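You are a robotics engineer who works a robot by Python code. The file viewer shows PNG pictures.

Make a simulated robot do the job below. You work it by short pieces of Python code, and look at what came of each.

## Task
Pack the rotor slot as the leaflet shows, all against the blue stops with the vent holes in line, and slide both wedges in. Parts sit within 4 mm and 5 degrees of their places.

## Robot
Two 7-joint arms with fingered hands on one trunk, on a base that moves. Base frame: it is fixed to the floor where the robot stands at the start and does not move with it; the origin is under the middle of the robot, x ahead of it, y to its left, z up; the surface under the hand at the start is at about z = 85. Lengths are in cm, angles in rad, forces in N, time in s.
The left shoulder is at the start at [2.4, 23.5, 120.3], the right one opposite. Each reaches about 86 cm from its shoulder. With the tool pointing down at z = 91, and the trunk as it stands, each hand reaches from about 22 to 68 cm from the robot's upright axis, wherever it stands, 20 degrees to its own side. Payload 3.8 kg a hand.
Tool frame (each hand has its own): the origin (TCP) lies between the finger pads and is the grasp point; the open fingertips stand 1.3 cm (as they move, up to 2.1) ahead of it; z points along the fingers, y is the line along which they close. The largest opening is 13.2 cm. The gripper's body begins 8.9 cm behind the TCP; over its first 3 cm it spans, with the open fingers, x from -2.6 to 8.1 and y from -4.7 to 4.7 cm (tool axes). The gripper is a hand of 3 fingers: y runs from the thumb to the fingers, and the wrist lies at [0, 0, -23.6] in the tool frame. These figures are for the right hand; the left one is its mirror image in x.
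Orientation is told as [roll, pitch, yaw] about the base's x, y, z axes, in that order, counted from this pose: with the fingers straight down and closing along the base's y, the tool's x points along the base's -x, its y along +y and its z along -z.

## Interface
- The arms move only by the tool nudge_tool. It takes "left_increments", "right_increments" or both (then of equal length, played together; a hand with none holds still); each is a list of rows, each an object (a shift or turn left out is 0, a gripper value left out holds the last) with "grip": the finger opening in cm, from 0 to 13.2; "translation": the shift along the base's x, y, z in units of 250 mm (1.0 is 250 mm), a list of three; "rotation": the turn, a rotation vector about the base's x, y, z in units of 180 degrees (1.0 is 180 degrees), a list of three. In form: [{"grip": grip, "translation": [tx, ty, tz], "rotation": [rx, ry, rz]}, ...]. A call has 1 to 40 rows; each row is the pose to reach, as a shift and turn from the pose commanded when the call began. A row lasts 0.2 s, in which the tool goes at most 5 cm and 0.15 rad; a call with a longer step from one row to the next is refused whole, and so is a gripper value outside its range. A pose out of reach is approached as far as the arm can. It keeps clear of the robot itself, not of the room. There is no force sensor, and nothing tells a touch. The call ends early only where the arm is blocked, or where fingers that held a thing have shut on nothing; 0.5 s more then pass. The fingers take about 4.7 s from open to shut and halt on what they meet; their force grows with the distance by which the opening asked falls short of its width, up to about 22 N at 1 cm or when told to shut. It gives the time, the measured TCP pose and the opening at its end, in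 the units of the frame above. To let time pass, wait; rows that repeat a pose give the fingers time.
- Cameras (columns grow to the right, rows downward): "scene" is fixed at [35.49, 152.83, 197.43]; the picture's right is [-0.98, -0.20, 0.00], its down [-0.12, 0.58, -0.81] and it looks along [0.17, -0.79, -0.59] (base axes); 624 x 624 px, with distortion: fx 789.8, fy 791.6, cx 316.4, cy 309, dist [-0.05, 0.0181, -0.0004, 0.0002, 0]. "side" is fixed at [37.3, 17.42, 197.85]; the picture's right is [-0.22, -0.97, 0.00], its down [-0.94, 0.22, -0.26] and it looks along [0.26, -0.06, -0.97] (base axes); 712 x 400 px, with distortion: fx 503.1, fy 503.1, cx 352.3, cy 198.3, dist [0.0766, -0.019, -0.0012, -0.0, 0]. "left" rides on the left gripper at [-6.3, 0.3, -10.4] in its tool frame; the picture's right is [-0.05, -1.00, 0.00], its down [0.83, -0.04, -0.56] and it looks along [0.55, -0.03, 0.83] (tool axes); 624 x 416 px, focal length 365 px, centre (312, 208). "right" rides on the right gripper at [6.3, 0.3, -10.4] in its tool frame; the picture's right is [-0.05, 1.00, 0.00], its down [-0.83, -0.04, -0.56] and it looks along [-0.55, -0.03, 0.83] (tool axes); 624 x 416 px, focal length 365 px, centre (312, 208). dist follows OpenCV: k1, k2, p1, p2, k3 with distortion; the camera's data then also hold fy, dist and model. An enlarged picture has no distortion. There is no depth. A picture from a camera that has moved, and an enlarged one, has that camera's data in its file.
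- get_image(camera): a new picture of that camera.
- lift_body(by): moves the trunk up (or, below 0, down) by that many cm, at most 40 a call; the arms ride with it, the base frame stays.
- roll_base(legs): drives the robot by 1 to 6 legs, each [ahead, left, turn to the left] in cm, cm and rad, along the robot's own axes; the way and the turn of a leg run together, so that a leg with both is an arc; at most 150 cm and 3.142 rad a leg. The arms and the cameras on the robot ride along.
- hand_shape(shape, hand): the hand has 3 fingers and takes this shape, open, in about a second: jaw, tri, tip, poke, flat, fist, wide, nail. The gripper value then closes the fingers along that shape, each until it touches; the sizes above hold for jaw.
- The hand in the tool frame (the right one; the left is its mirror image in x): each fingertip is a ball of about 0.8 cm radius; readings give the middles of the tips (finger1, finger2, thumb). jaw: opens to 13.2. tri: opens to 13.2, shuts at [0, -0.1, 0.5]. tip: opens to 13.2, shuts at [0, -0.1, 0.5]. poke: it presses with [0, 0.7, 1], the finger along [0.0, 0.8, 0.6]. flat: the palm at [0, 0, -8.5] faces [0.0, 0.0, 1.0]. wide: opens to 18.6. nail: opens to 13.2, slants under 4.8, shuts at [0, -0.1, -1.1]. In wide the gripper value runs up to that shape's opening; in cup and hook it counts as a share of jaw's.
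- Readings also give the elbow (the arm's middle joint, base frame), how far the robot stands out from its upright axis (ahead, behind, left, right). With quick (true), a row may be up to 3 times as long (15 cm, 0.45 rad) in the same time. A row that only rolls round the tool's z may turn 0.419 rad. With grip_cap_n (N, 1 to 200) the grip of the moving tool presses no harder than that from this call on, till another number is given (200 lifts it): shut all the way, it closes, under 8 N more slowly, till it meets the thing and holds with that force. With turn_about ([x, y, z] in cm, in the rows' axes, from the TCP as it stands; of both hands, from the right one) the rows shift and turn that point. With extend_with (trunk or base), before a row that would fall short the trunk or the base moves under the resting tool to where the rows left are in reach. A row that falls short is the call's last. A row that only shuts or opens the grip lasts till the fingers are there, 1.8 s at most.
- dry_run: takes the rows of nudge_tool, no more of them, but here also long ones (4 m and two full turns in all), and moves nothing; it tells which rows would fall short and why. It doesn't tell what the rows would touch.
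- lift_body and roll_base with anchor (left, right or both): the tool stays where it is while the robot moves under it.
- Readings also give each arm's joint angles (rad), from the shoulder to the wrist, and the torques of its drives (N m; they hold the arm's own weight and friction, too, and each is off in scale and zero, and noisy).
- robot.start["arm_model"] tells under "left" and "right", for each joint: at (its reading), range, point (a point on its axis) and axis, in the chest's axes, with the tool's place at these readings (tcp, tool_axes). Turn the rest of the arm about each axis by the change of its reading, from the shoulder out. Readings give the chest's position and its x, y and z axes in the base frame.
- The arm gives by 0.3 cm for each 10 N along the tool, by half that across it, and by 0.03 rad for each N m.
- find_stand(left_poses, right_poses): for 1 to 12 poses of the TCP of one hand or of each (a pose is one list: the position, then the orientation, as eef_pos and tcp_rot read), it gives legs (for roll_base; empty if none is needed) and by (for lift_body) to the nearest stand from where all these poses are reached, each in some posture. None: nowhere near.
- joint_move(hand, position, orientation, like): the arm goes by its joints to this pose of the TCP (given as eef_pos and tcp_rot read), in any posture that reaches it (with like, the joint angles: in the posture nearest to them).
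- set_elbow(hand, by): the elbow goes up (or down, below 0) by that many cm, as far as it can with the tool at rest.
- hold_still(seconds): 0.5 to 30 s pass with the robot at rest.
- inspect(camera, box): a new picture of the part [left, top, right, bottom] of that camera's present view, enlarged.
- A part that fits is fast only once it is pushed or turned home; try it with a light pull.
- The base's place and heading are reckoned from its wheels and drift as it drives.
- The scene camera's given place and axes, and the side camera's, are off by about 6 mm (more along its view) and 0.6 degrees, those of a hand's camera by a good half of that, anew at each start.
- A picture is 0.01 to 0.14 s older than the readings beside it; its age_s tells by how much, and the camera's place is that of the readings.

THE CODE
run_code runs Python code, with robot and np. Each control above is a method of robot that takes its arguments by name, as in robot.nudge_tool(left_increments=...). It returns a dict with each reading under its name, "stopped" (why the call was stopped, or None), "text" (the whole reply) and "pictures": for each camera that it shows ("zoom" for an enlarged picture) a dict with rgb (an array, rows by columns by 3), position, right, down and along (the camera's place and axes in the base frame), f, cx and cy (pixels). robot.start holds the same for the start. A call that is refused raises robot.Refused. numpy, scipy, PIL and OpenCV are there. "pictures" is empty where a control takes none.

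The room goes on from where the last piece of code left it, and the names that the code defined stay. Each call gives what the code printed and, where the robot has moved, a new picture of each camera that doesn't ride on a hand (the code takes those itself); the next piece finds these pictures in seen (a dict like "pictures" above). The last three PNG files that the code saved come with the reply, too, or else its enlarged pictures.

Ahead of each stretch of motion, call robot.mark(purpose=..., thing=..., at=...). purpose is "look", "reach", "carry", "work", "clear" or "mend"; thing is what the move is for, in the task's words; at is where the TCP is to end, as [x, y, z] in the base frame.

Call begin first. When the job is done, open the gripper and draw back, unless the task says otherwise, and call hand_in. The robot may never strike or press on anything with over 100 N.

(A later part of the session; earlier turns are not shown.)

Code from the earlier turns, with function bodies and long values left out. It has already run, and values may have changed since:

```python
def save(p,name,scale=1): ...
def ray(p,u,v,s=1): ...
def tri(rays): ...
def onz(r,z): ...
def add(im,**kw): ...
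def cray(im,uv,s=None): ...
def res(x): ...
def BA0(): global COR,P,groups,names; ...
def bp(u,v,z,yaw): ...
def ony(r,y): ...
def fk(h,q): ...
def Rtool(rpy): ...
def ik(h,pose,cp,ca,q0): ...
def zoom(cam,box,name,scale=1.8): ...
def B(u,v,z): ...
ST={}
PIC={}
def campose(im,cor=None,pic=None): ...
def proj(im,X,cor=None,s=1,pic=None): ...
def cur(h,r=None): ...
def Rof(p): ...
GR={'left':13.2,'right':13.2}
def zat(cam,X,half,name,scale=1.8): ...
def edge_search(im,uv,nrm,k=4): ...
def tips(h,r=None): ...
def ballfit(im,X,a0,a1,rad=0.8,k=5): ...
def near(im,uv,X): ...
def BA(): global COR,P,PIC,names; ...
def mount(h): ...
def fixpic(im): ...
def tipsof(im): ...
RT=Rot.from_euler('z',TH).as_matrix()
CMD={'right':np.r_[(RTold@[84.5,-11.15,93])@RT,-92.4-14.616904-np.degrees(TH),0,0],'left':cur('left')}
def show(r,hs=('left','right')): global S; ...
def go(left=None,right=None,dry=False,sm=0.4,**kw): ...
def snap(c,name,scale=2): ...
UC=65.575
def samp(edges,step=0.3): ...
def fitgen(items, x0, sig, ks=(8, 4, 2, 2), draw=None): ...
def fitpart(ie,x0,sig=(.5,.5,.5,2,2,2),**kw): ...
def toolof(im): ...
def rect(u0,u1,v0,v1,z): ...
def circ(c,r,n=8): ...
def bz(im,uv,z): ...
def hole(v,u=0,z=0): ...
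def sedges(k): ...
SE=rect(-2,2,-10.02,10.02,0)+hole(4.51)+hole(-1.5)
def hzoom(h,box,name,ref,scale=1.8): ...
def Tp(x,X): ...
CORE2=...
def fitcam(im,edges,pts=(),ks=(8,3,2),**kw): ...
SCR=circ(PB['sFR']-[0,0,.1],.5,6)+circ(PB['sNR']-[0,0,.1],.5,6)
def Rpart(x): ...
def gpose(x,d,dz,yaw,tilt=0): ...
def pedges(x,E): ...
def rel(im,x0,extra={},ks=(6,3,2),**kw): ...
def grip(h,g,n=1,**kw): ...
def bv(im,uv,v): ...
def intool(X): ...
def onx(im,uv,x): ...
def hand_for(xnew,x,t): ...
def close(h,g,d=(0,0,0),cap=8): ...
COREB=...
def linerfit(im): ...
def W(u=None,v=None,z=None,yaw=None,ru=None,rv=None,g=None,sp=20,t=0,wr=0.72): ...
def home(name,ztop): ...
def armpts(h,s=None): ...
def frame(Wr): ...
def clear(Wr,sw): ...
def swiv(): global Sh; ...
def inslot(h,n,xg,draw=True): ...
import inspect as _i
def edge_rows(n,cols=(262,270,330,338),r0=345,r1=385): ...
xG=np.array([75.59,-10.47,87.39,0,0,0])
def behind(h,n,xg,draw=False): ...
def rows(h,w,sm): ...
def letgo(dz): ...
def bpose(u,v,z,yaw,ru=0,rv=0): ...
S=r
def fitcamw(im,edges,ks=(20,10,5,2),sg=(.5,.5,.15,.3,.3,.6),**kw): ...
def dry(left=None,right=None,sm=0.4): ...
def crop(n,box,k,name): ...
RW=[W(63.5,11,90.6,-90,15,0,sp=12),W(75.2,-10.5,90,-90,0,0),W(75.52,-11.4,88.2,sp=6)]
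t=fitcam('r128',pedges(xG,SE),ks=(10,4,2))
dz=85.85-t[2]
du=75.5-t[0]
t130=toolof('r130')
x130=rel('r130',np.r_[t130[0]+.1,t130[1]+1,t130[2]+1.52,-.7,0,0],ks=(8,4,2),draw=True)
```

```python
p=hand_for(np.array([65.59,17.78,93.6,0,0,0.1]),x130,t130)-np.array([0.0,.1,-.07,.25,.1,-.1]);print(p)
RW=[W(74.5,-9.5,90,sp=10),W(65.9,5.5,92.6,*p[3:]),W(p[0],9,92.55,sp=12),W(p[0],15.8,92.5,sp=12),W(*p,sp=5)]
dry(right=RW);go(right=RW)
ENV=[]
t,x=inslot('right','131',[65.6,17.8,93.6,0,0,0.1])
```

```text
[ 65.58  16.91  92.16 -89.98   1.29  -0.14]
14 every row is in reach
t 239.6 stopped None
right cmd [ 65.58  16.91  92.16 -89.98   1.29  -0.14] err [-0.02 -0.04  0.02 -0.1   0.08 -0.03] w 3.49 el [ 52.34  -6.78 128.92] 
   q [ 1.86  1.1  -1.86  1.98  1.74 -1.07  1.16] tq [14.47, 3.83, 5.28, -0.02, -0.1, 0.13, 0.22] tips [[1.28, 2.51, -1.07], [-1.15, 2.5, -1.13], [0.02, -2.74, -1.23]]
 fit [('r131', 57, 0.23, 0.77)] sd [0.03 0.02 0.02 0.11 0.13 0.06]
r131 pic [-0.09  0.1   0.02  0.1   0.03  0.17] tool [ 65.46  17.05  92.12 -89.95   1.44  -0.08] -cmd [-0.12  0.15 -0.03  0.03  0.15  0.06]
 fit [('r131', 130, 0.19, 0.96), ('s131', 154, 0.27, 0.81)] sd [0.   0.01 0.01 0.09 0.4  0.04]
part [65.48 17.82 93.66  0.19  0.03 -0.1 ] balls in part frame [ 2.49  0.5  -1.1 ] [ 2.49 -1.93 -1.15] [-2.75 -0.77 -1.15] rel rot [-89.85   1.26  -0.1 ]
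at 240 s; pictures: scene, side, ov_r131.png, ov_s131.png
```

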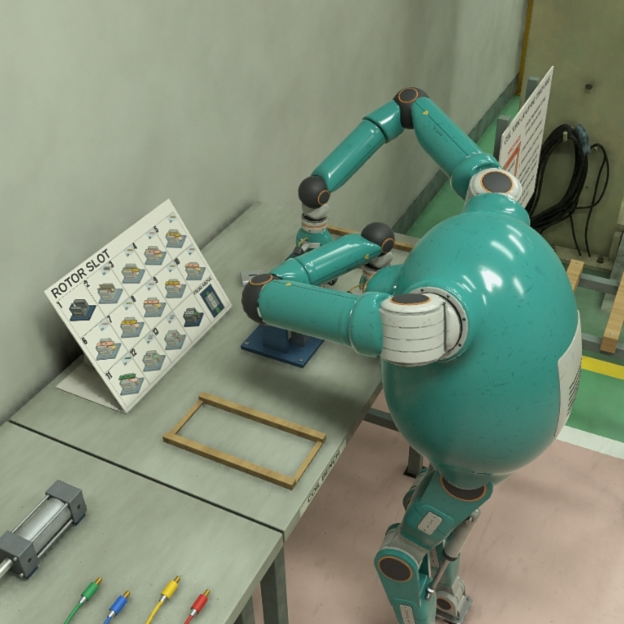

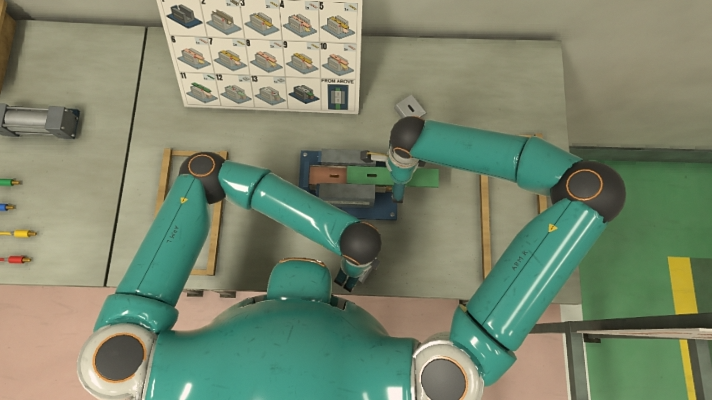

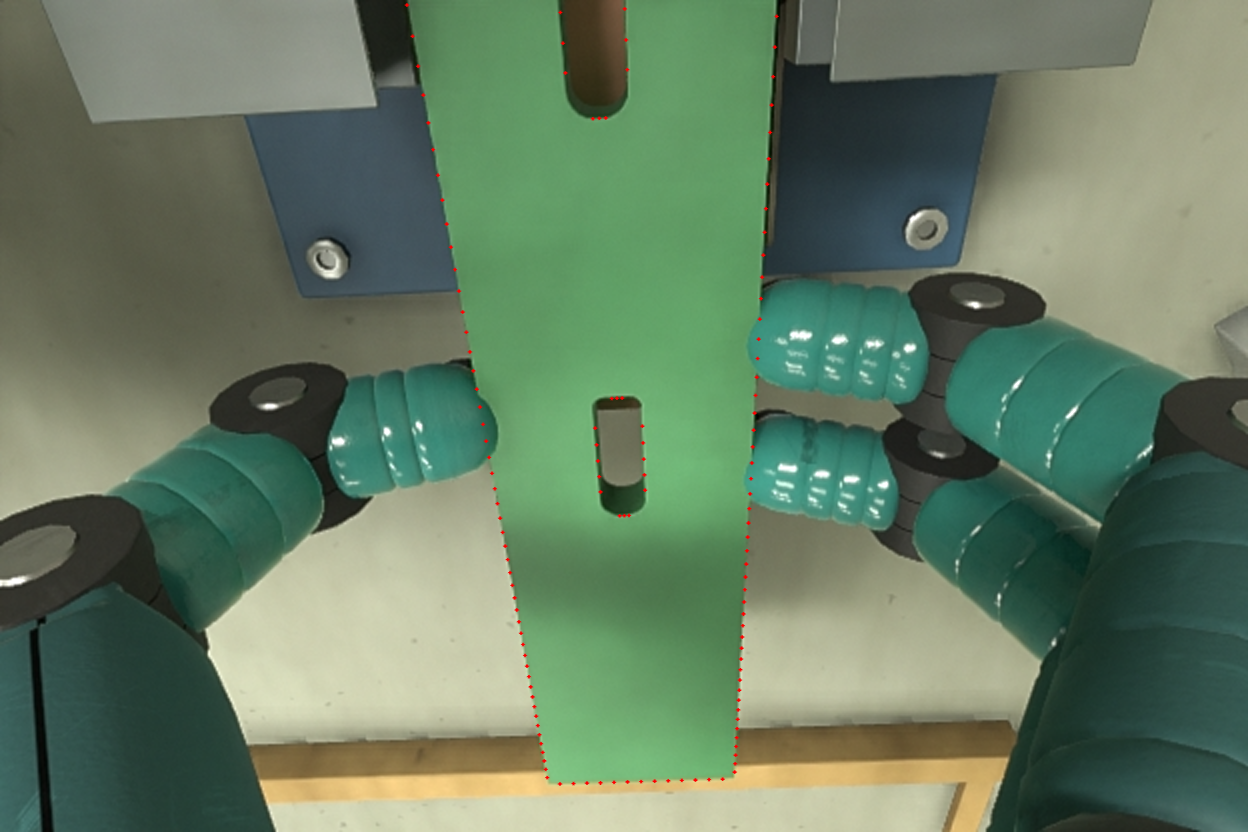

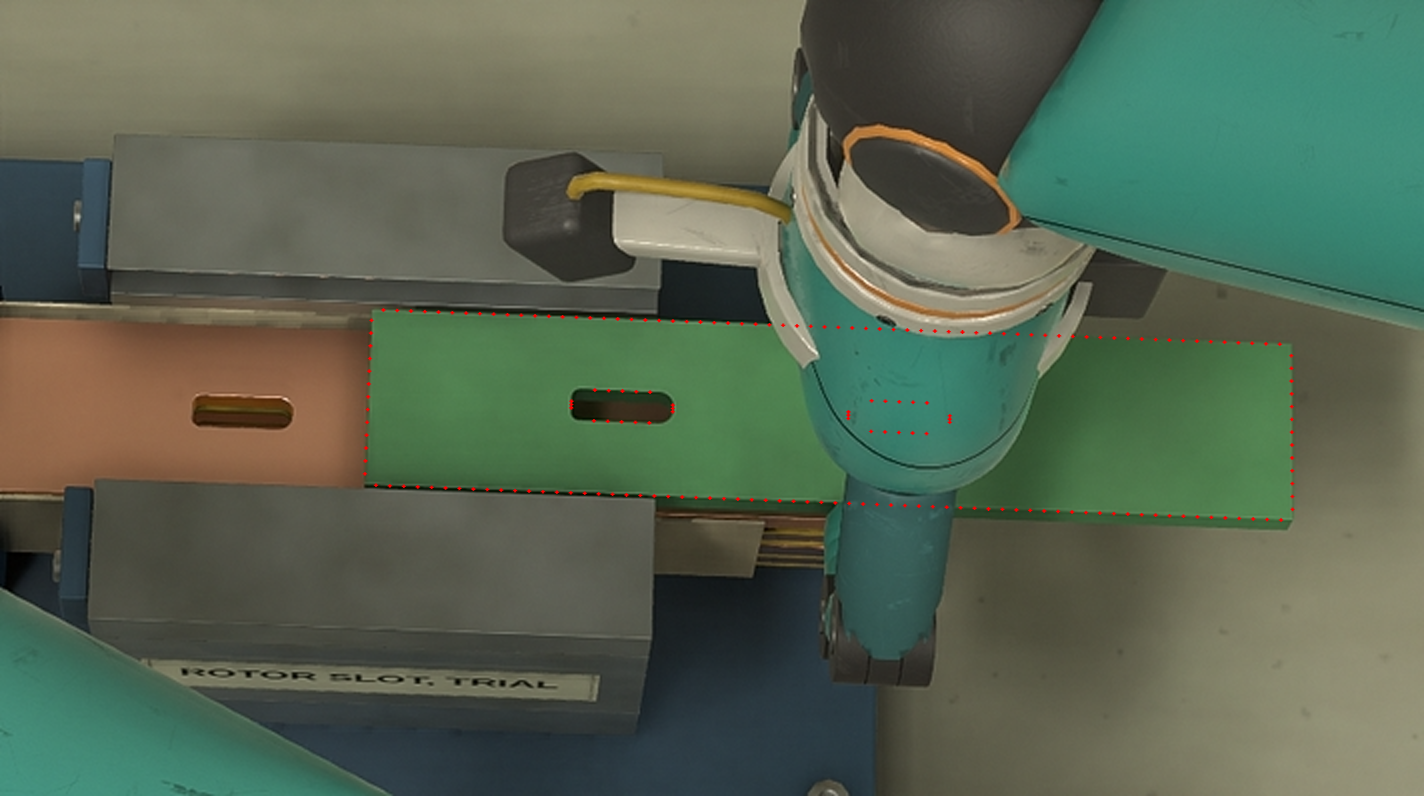

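```python
go(right=[W(65.71,16.85,92.0,-89.8,1.15,-.14,t=.3)])
t,x=inslot('right','132',[65.6,17.76,93.5,0,0,0.1],draw=False)
assert abs(x[0]-65.6)<.08
go(right=[W(CMD['right'][0]+(65.61-x[0])*.7,z=CMD['right'][2]-(x[2]-92.95),sp=3)])
t,x=inslot('right','133',[65.6,17.76,92.95,0,0,0.1],draw=False)
```

```text
t 240.6 stopped None
right cmd [ 65.71  16.85  92.   -89.8    1.15  -0.14] err [-0.03 -0.02  0.07  0.18  0.28  0.15] w 3.49 el [ 52.37  -6.92 129.06] 
   q [ 1.85  1.1  -1.86  1.97  1.74 -1.07  1.15] tq [14.75, 4.86, 5.55, -0.3, 0.01, 0.05, 0.23] tips [[1.28, 2.51, -1.07], [-1.15, 2.5, -1.13], [0.02, -2.74, -1.23]]
 fit [('r132', 58, 0.26, 0.83)] sd [0.03 0.02 0.02 0.11 0.13 0.06]
r132 pic [-0.08  0.19 -0.1   0.01 -0.02  0.2 ] tool [ 65.6   16.97  91.88 -89.39   1.44  -0.06] -cmd [-0.11  0.12 -0.12  0.41  0.29  0.08]
 fit [('r132', 131, 0.14, 0.95), ('s132', 151, 0.16, 0.85)] sd [0.   0.01 0.01 0.09 0.4  0.04]
part [65.6  17.75 93.4   0.1  -0.39  0.47] balls in part frame [ 2.49  0.5  -1.1 ] [ 2.49 -1.93 -1.16] [-2.75 -0.77 -1.12] rel rot [-89.86   1.34   0.32]
t 241.5 stopped None
right cmd [ 65.72  16.85  91.55 -89.8    1.15  -0.14] err [ 0.12 -0.06  0.06  0.18  0.28  0.15] w 3.49 el [ 52.4   -6.85 128.77] 
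   q [ 1.84  1.09 -1.86  1.97  1.73 -1.06  1.15] tq [15.26, 3.75, 5.54, -0.45, 0.02, 0.12, 0.23] tips [[1.28, 2.51, -1.07], [-1.15, 2.5, -1.13], [0.02, -2.74, -1.23]]
 fit [('r133', 56, 0.26, 0.75)] sd [0.06 0.02 0.03 0.1  0.18 0.06]
r133 pic [-0.08  0.15 -0.1   0.02  0.05  0.19] tool [ 65.66  16.9   91.45 -89.42   1.42   0.07] -cmd [-0.06  0.05 -0.1   0.38  0.27  0.21]
 fit [('r133', 126, 0.18, 0.95), ('s133', 153, 0.21, 0.93)] sd [0.   0.01 0.01 0.1  0.4  0.04]
part [65.66 17.67 92.97 -0.02 -0.42  0.42] balls in part frame [ 2.49  0.51 -1.11] [ 2.49 -1.92 -1.17] [-2.76 -0.77 -1.12] rel rot [-89.83   1.45   0.48]
at 241 s; pictures: scene, side, 462_zoom.png, 465_zoom.png
```

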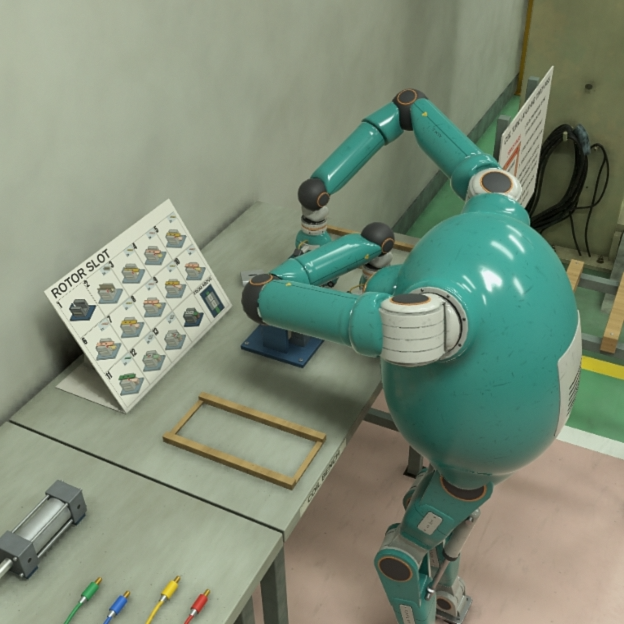

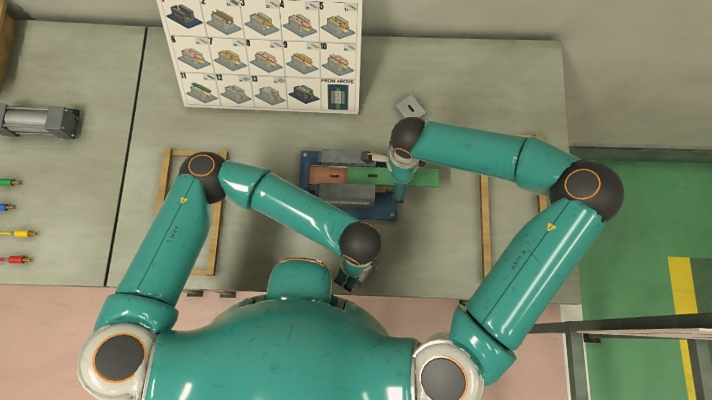

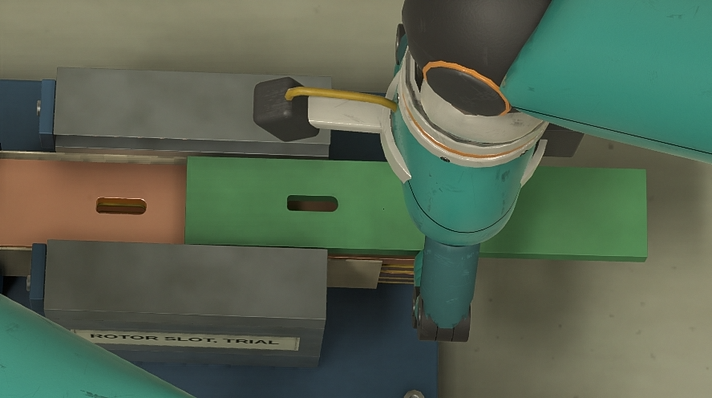

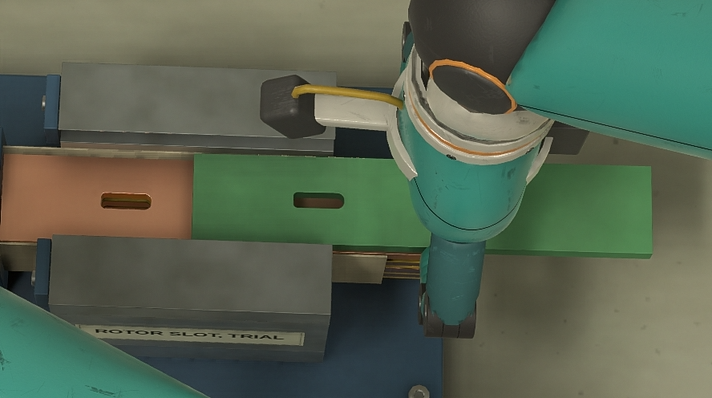

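```python
r=robot.nudge_tool(right_increments=[{'grip':g,'translation':[float(a) for a in RT@np.array([-.05,0,-.12])/25]} for g in(2.4,4.8)]);GR['right']=4.8;CMD['right'][:3]+=[-.05,0,-.12];show(r,['right'])
robot.mark(purpose='reach',thing='rear end of the green strip',at=B(62.6,4.7,91.2))
go(right=[W(65.67,14.5,93.2,-90,0,0,sp=10),W(63.2,5.2,93.3),W(62.6,4.7,91.2,sp=8)])
snap('right','r134',0);zat('side',(UC,21,92.8),70,'s134',0);t,x=behind('right','134',[65.63,17.67,92.77,0,0,0.3],draw=True)
PIC['r134']=np.zeros(6);rel('r134',x,extra={'s134':SE},sig=(.3,.3,.3,.1,.1,.5))
```

```text
t 242.7 stopped None
right cmd [ 65.67  16.85  91.43 -89.8    1.15  -0.14] err [0.02 0.06 0.01 0.18 0.28 0.15] w 4.85 el [ 52.37  -7.06 128.62] 
   q [ 1.84  1.09 -1.86  1.97  1.72 -1.06  1.15] tq [14.82, 4.73, 5.28, 0.02, -0.02, 0.06, 0.26] tips [[1.25, 3.19, -1.1], [-1.27, 3.22, -1.12], [-0.07, -3.33, -1.29]]
t 244.6 stopped None
right cmd [ 62.6   4.7  91.2 -90.    0.    0. ] err [ 0.11 -0.15  0.06  0.44  0.23  0.  ] w 4.87 el [ 44.72 -14.3  129.29] 
   q [ 1.82  1.43 -1.96  2.07  1.68 -1.06  0.91] tq [12.67, 3.19, 5.32, 0.69, -0.08, 0.05, 0.27] tips [[1.25, 3.19, -1.1], [-1.27, 3.22, -1.12], [-0.07, -3.33, -1.29]]
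 fit [('s134', 160, 0.63, 0.59)] sd [0.01 0.01 0.02 0.05 0.1  0.09]
side only [65.62 17.78 92.77  0.    0.   -0.53]
raw tool [ 62.72   4.63  91.19 -89.57   0.26   0.01]
 fit [('r134', 26, 0.29, 0.73)] sd [0.05 0.05 0.05 0.28 0.28 0.27]
r134 pic [-0.09  0.06 -0.02  0.05  0.02 -0.15] tool [ 62.6    4.67  91.16 -89.72   0.3    0.05] -cmd [-0.   -0.03 -0.04  0.28  0.3   0.05]
 fit [('r134', 26, 0.28, 0.73)] sd [0.01 0.01 0.01 0.02 0.02 0.02]
part [65.62 17.78 92.77  0.    0.   -0.53] balls in part frame [  0.27 -11.85  -1.2 ] [  0.34 -14.37  -1.22] [ -6.23 -13.26  -1.22] rel rot [-89.19   0.3    0.05]
 fit [('r134', 19, 0.23, 1.0), ('s134', 155, 0.18, 0.77)] sd [0.01 0.01 0.04 0.1  0.1  0.07]
part [65.51 17.79 92.95 -0.01 -0.01  0.37] balls in part frame [  0.32 -11.89  -1.37] [  0.35 -14.41  -1.38] [ -6.2  -13.22  -1.39] rel rot [-89.94   0.27   0.02]
at 245 s; pictures: scene, side, ov_r134.png
```

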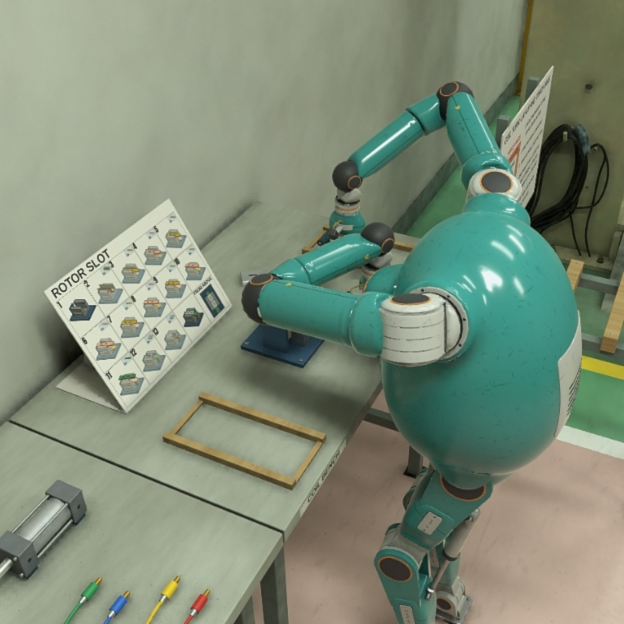

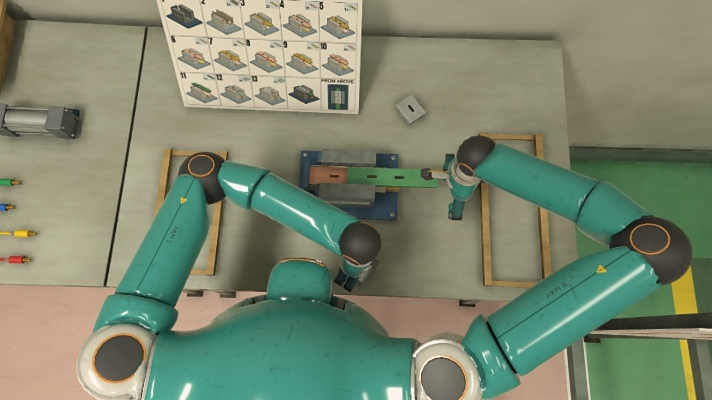

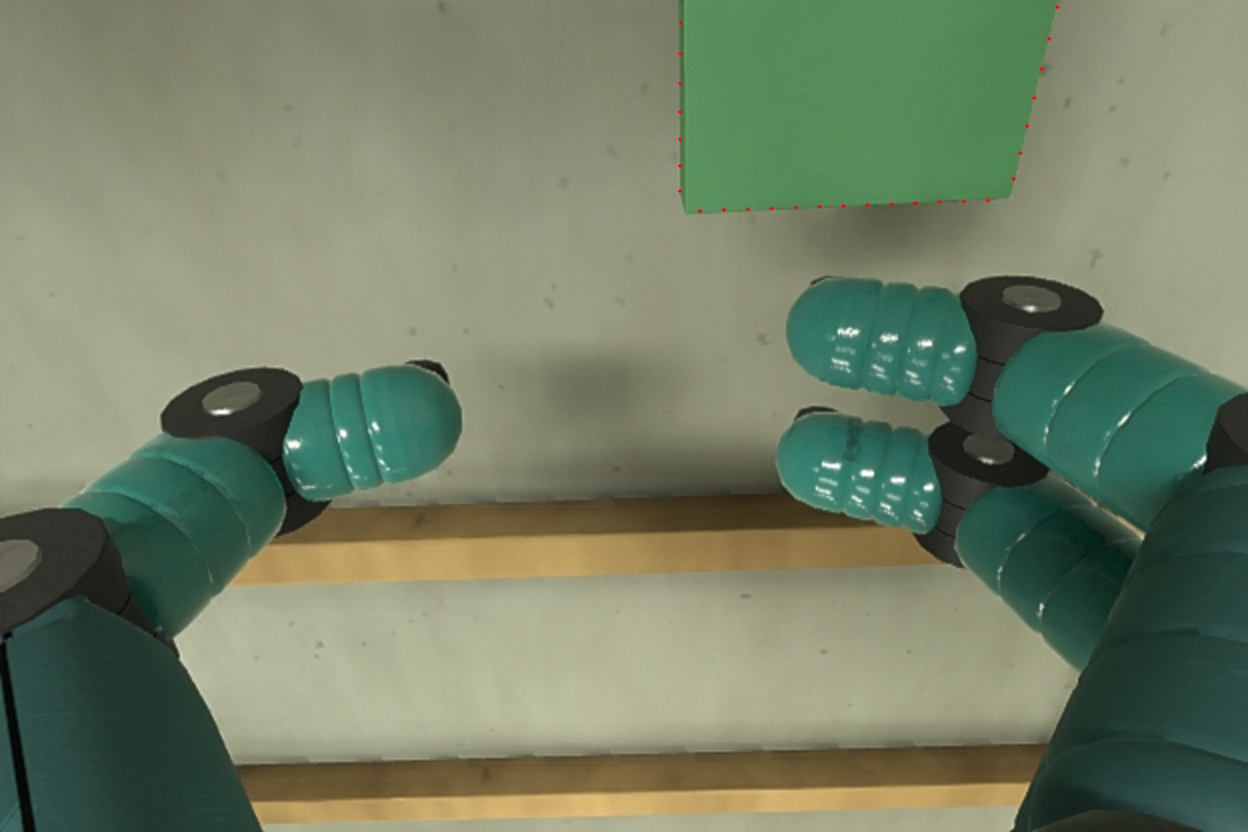

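```python
x=fitpart({'s134':SE},[65.57,17.78,92.77,0,0,0.3],sig=(.3,.5,.02,.05,.1,1),ks=(4,2,2),draw=True);print(x)
zat('side',(UC-1,18,92),28,'s134z',2)
hzoom('right',[320,0,560,160],'r134z','r134',1.6)
```

```text
fit [('s134', 168, 0.48, 0.68)] sd [0.01 0.01 0.02 0.05 0.1  0.08]
[65.6  17.78 92.77  0.   -0.   -0.12]
at 245 s; pictures: ov_s134.png, s134z.png, r134z.png
```

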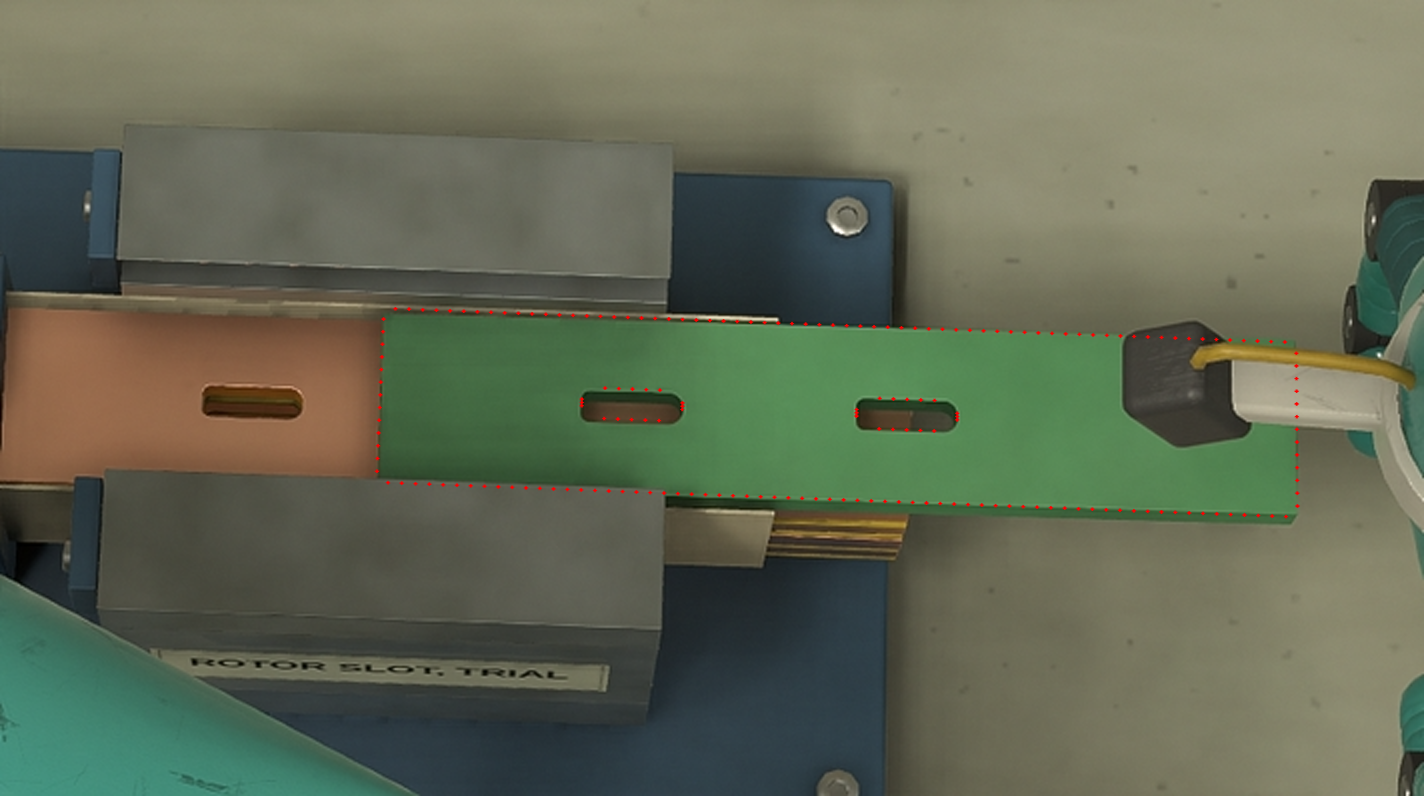

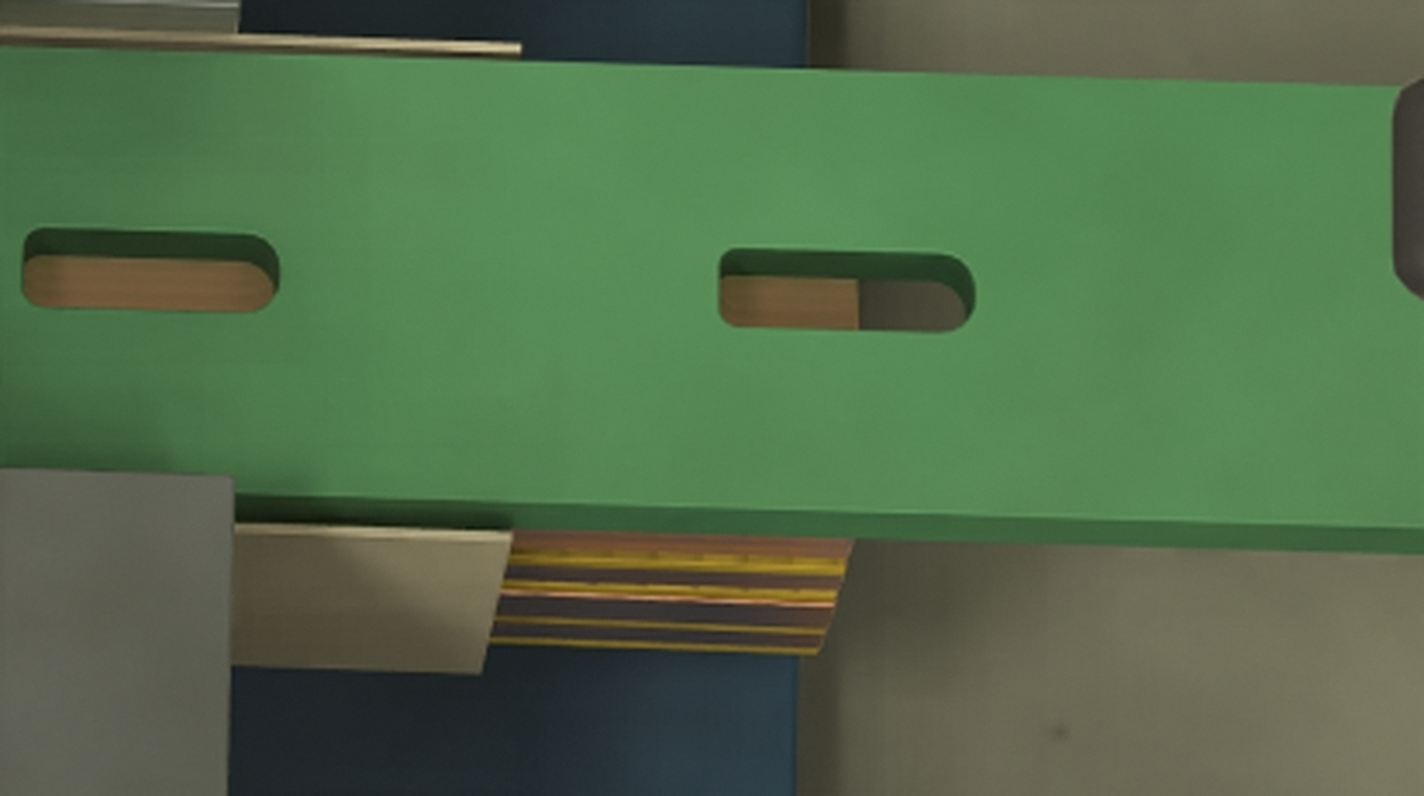

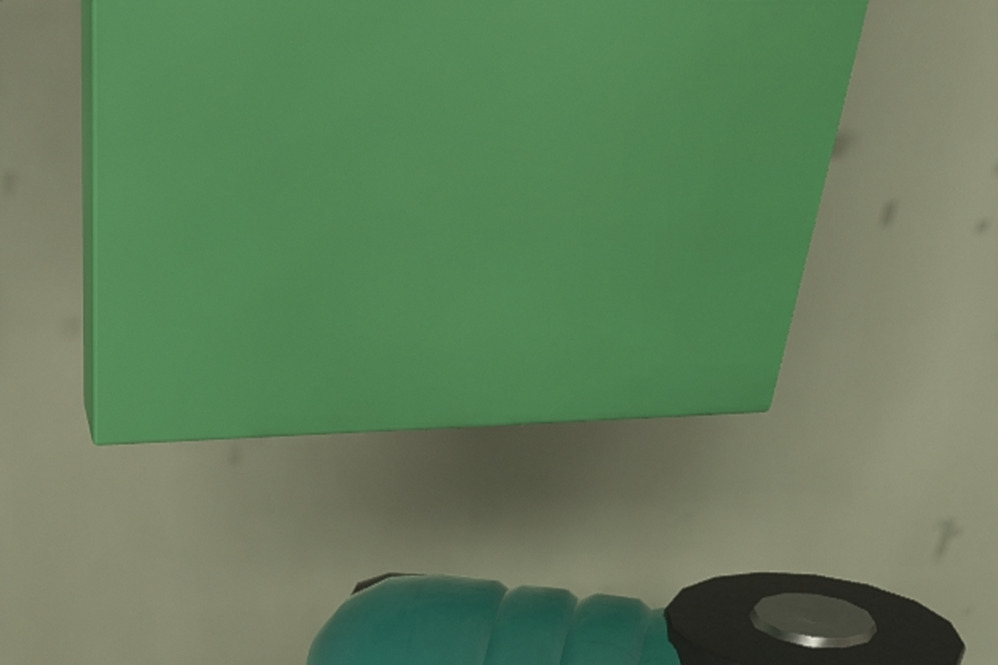

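```python
robot.mark(purpose='work',thing='push the green strip against the blue stop',at=B(62.55,14.35,91.27))
RW=[W(62.5,5.7,91.27,sp=6),W(62.5,13.3,sp=7),W(v=14.35,sp=2.5)]
dry(right=RW);go(right=RW)
x=home('s135',92.77);snap('right','r135',1.8)
```

```text
11 every row is in reach
t 247.2 stopped None
right cmd [ 62.5   14.35  91.27 -90.     0.     0.  ] err [ 0.03 -0.15  0.18  0.21  0.23 -0.11] w 4.89 el [ 50.2   -8.97 129.5 ] 
   q [ 1.86  1.19 -1.91  2.11  1.67 -1.06  1.2 ] tq [13.41, 2.79, 5.51, 0.56, 0.19, 0.56, 0.18] tips [[1.25, 3.19, -1.1], [-1.27, 3.22, -1.12], [-0.07, -3.33, -1.29]]
 fit [('s135', 146, 0.81, 0.49)] sd [0.01 0.01 0.03 0.1  0.1  0.08]
top part [65.62 26.14 92.77 -0.   -0.   -0.82]
at 247 s; pictures: scene, side, ov_s135.png, r135.png
```

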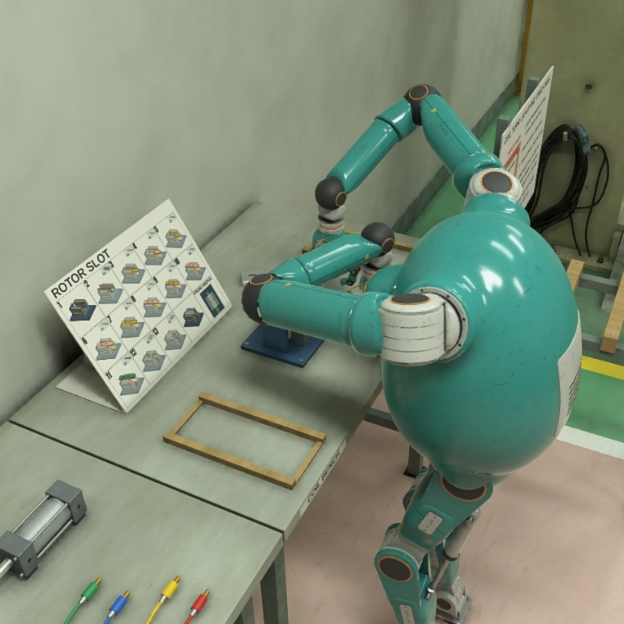

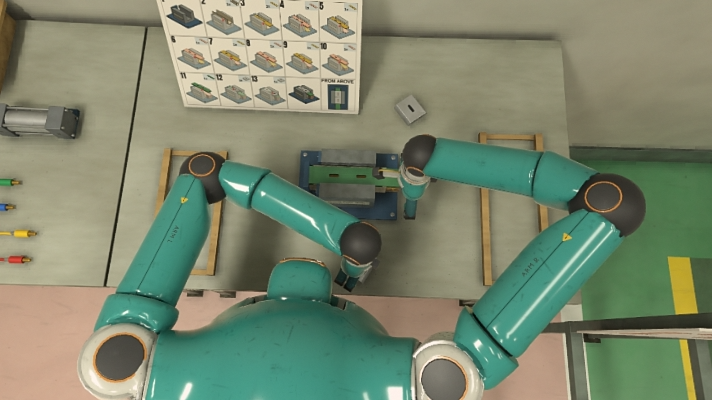

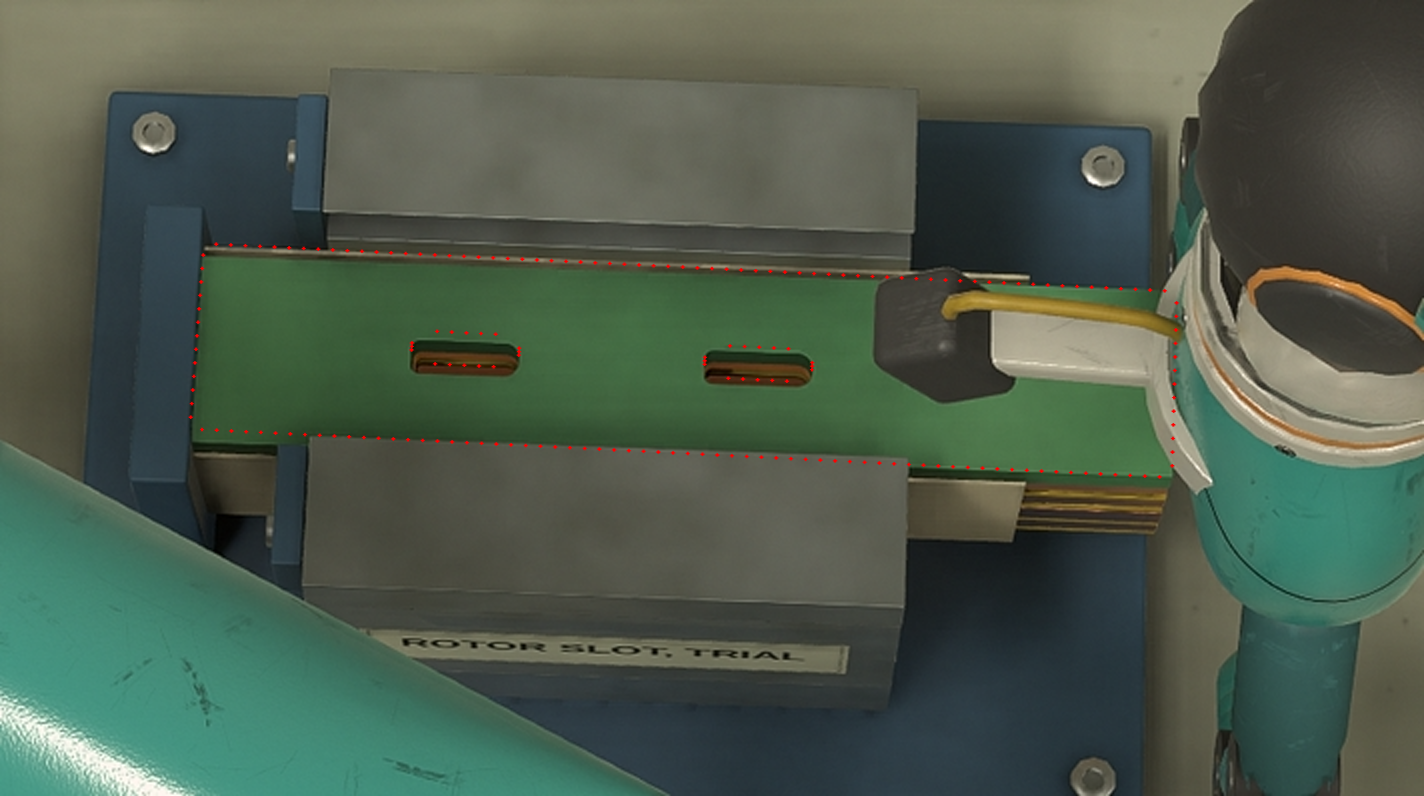

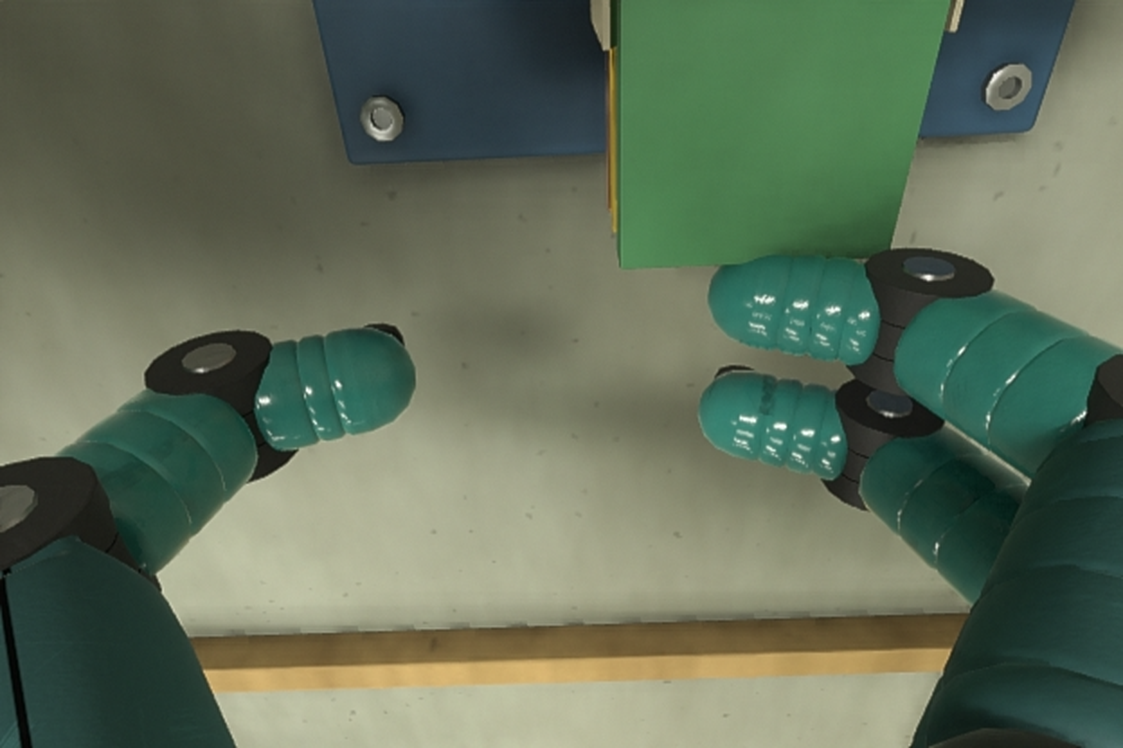

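```python
xGh=fitpart({'s135':SE},[65.49,26.14,92.77,0,0,0.2],sig=(.3,.5,.02,.05,.1,1),ks=(2,2));print(xGh)
t=fitcam('r135',COREB,ks=(8,3,2));x=rel('r135',xGh,extra={'s135':SE},ks=(3,2,2),sig=(.3,.3,.3,.05,.1,.5))
zat('side',(UC,22.5,93.5),24,'mouth',2)
crop('l124',(120,0,500,120),4,'c1.png');crop('r9z',(120,280,540,400),4,'c2.png')
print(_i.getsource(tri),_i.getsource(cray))
```

```text
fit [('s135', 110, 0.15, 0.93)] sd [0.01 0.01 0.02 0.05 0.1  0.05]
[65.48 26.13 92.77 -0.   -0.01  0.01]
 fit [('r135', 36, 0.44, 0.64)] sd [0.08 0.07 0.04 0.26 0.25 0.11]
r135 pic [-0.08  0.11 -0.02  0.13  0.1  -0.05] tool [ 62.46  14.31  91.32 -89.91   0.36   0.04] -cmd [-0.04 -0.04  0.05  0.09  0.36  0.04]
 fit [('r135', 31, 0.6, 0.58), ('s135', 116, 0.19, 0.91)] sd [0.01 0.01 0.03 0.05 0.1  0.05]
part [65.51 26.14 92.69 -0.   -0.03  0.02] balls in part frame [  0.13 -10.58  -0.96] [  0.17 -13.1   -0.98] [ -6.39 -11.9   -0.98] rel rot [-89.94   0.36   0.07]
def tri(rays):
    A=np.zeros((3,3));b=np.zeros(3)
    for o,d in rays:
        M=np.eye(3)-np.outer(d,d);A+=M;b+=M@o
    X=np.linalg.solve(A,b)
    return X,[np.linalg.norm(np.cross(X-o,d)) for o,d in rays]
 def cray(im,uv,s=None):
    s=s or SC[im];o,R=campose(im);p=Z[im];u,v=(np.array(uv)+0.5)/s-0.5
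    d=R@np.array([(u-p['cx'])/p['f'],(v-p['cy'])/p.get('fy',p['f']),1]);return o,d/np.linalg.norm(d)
at 247 s; pictures: mouth.png, c1.png, c2.png
```

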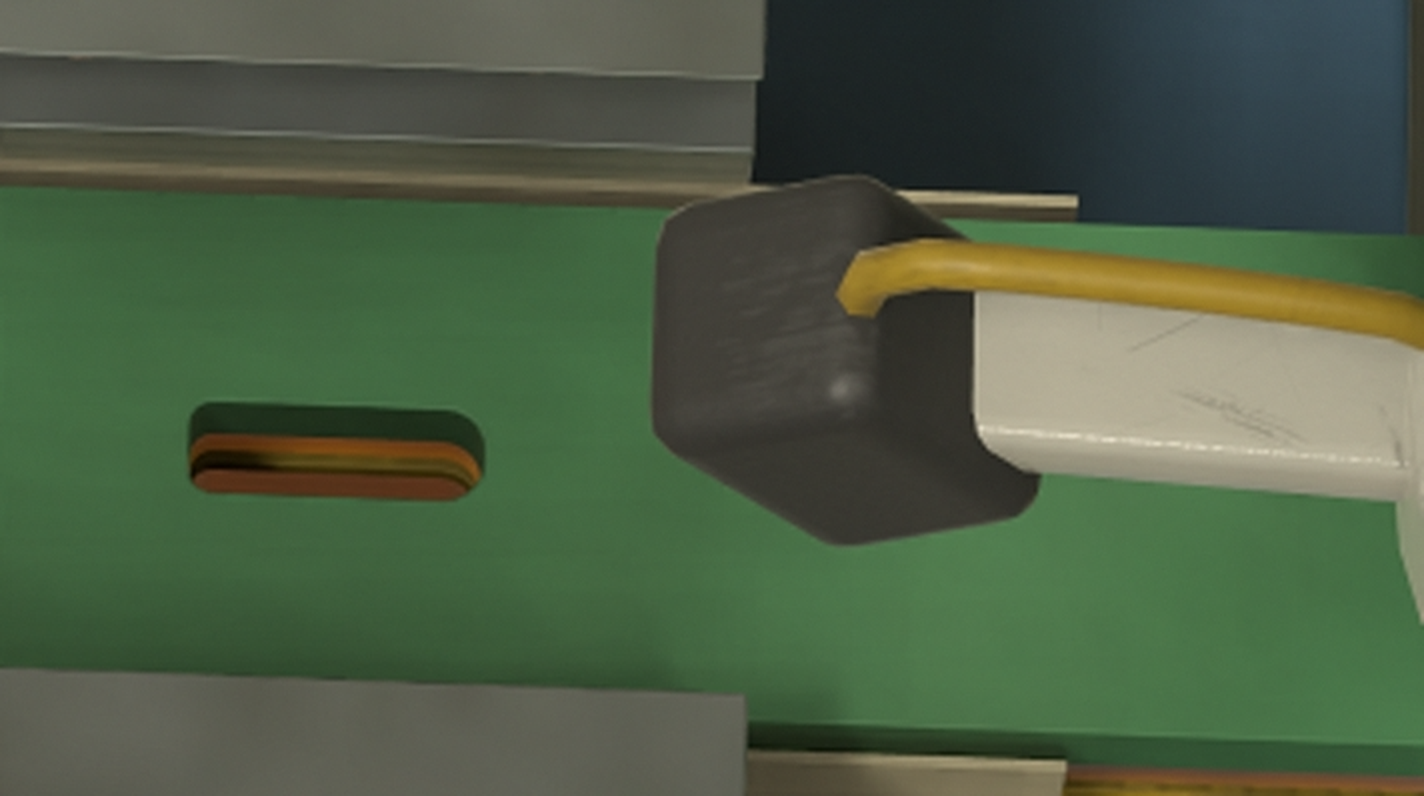

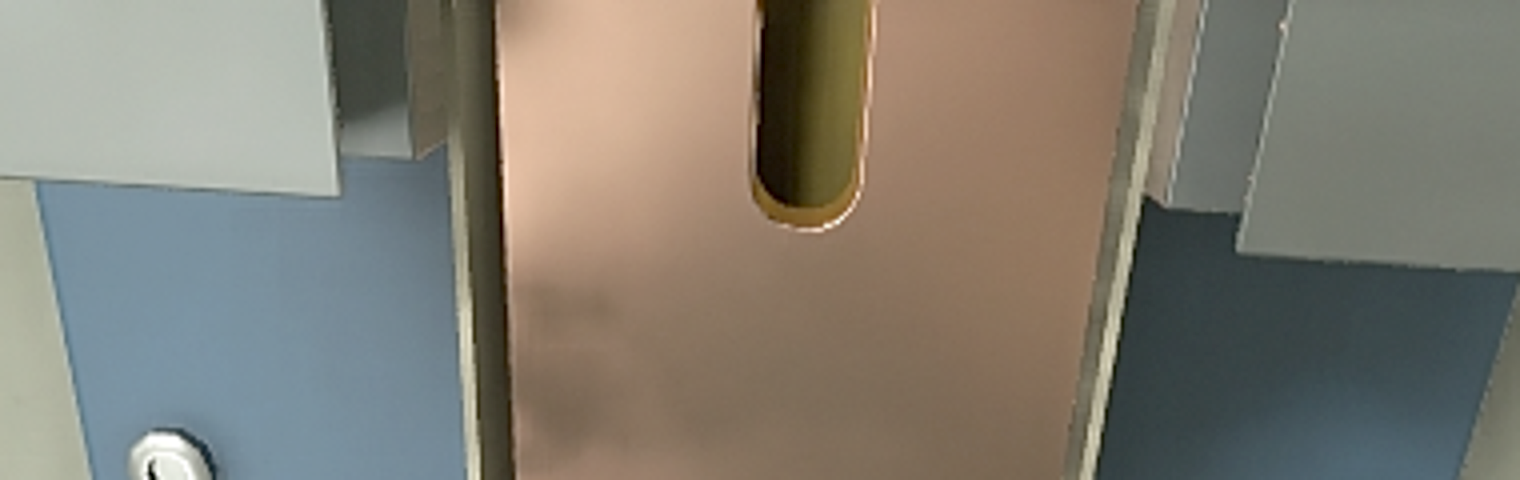

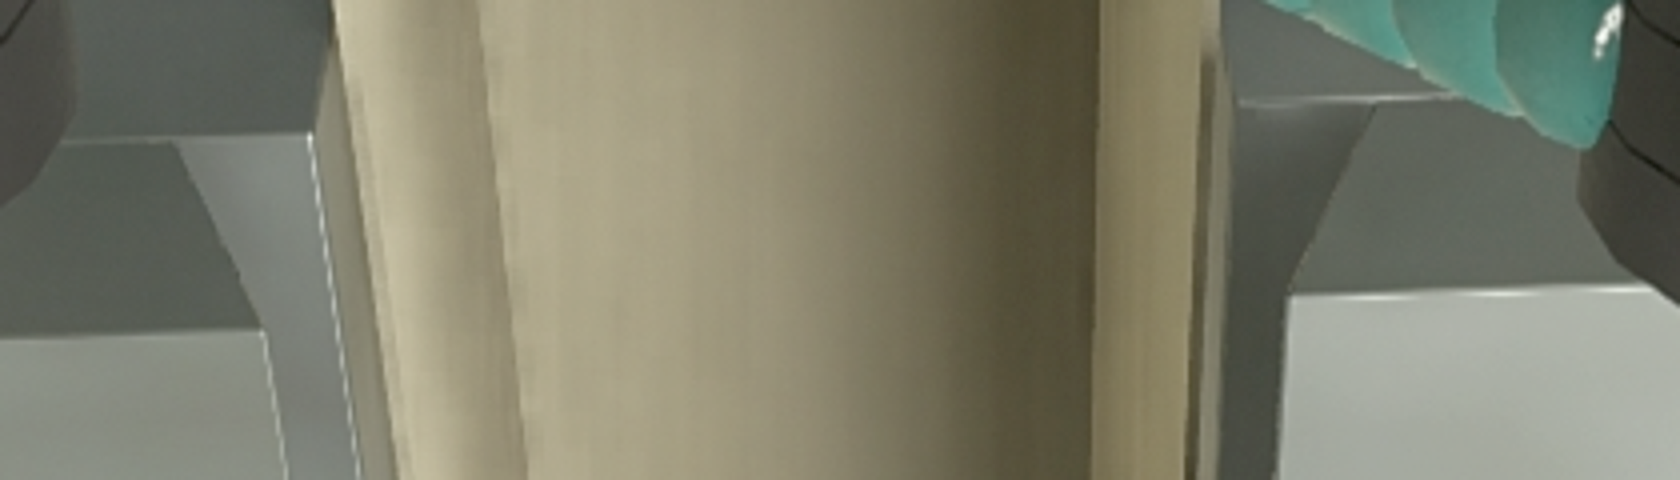

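```python
def onv(im,uv,v=21.6,s=1):
    o,d=cray(im,uv,s);o=o@RT;d=d@RT;return o+d*(v-o[1])/d[1]
print('r9z' in PIC,'r9' in PIC)
for p in[(173,139),(310,134),(264,330),(1237,104),(1378,101),(1290,293)]: print(onv('r9z',(np.array(p)+.5)/4-.5+[120,280]))
PIC['r80']=PIC.get('r57',np.zeros(6));CMDs=CMD['right'].copy();fitcam('r80',CORE2+SCR,ks=(8,3,2))
for p in[(329,238),(403,233),(378,358),(884,215),(952,212),(918,340),(34,372),(1270,324),(80,247),(1213,203)]: print(onv('r80',(np.array(p)+.5)/4-.5+[160,240]))
# wedge size: fit L/2, top half width, bottom half width, height with pose
def wedgeE(L,a,b,h,sides=(1,-1)):
    E=rect(-a,a,-L,L,0)+hole(0)
    for s in sides: E+=[((s*b,-L+.2,-h),(s*b,L-.2,-h))]
    return E
PIC['l126']=PIC['l126z']=np.array([0,.12,-.05,0,0,0])
for p in[(193,198),(1030,243),(930,795),(221,759)]: print('top',bz('l126z',p,86.33))
for p in[(213,58),(1010,102)]: print('bot',bz('l126z',p,85.0))
print(toolof('l126'))
for p in[(428,20),(698,190),(478,540),(208,366)]: print('side top',bz('wB',p,86.33))
for p in[(392,12),(727,227),(172,353)]: print('side bot',bz('wB',p,85.0))
```

```text
True True
[68.55 21.6  93.02]
[67.86 21.6  93.01]
[67.92 21.6  94.47]
[63.22 21.6  93.03]
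[62.52 21.6  93.04]
[63.15 21.6  94.45]
 fit [('r80', 123, 0.24, 0.68)] sd [0.05 0.03 0.03 0.12 0.14 0.13]
r80 pic [ 0.03  0.15 -0.03  0.02  0.1   0.08] tool [65.77 17.01 92.36 90.24  0.08  0.63] -cmd [  3.27   2.66   1.09 180.24   0.08   0.63]
[68.59 21.6  93.  ]
[67.88 21.6  92.98]
[67.94 21.6  94.42]
[63.24 21.6  93.  ]
[62.59 21.6  93.  ]
[63.19 21.6  94.46]
[71.01 21.6  94.43]
[60.12 21.6  94.44]
[71.02 21.6  92.98]
[60.11 21.6  93.02]
top [45.53 27.9  86.33]
top [50.57 24.91 86.33]
top [48.21 20.88 86.33]
top [43.12 23.93 86.33]
bot [45.81 28.47 85.  ]
bot [50.89 25.46 85.  ]
[46.9  24.53 89.27 59.5  -0.12 -0.  ]
side top [50.56 24.88 86.33]
side top [48.23 20.9  86.33]
side top [43.1  23.92 86.33]
side top [45.43 27.86 86.33]
side bot [50.88 25.4  85.  ]
side bot [47.9  20.41 85.  ]
side bot [45.77 28.42 85.  ]
at 247 s; pictures: none, as the robot has not moved
```

```python
for k in ST:
    if ST[k].get('right_shape')=='nail' and ST[k]['right_gripper_width']>5: print(k,ST[k]['right_gripper_width'],ST[k]['right_fingertips'])
WT=rect(-2.33,2.33,-2.95,2.95,0)+hole(0)
def WE(*sides): return WT+[((s*2.9,-2.7,-1.33),(s*2.9,2.7,-1.33)) for s in sides]
xB=fitpart({'wB':WE(1,-1)},[46.84,24.39,86.33,0,0,59.4],sig=(.2,.2,.01,.01,.01,1),ks=(5,3,2),draw=True);print(xB)
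xA=fitpart({'wA':WE(-1)},[85.26,13.08,86.33,0,0,-53],sig=(.2,.2,.01,.01,.01,1),ks=(8,4,2),draw=True);print(xA)
tl=fitcam('l126z',pedges(xB,WE(1)),ks=(12,6,3,2),draw=True)
RW=[W(64,11.5,92,-87,0,0,sp=12),W(84.5,12.9,92,-53),W(85.26,13.08,89.3,sp=8),W(z=86.4)]
dry(right=RW)
print([bz('side0x',p,85) for p in[(360,114)]])
```

```text
fit [('wB', 90, 0.31, 0.76)] sd [0.01 0.   0.01 0.01 0.01 0.12]
[46.88 24.41 86.33  0.    0.   59.23]
 fit [('wA', 25, 0.08, 0.8)] sd [0.01 0.01 0.01 0.01 0.01 0.31]
[ 85.29  13.05  86.33   0.     0.   -53.1 ]
 fit [('l126z', 83, 0.34, 0.76)] sd [0.05 0.06 0.03 0.23 0.21 0.12]
l126z pic [ 0.06  0.13  0.2   0.14 -0.25 -0.11] tool [46.99 24.6  89.49 59.38  0.08 -0.21] -cmd [ 0.07  0.21  0.19  0.08  0.08 -0.21]
11 every row is in reach
[array([84.  , 25.37, 85.  ])]
at 247 s; pictures: scene, side, ov_wB.png, ov_wA.png, ov_l126z.png
```

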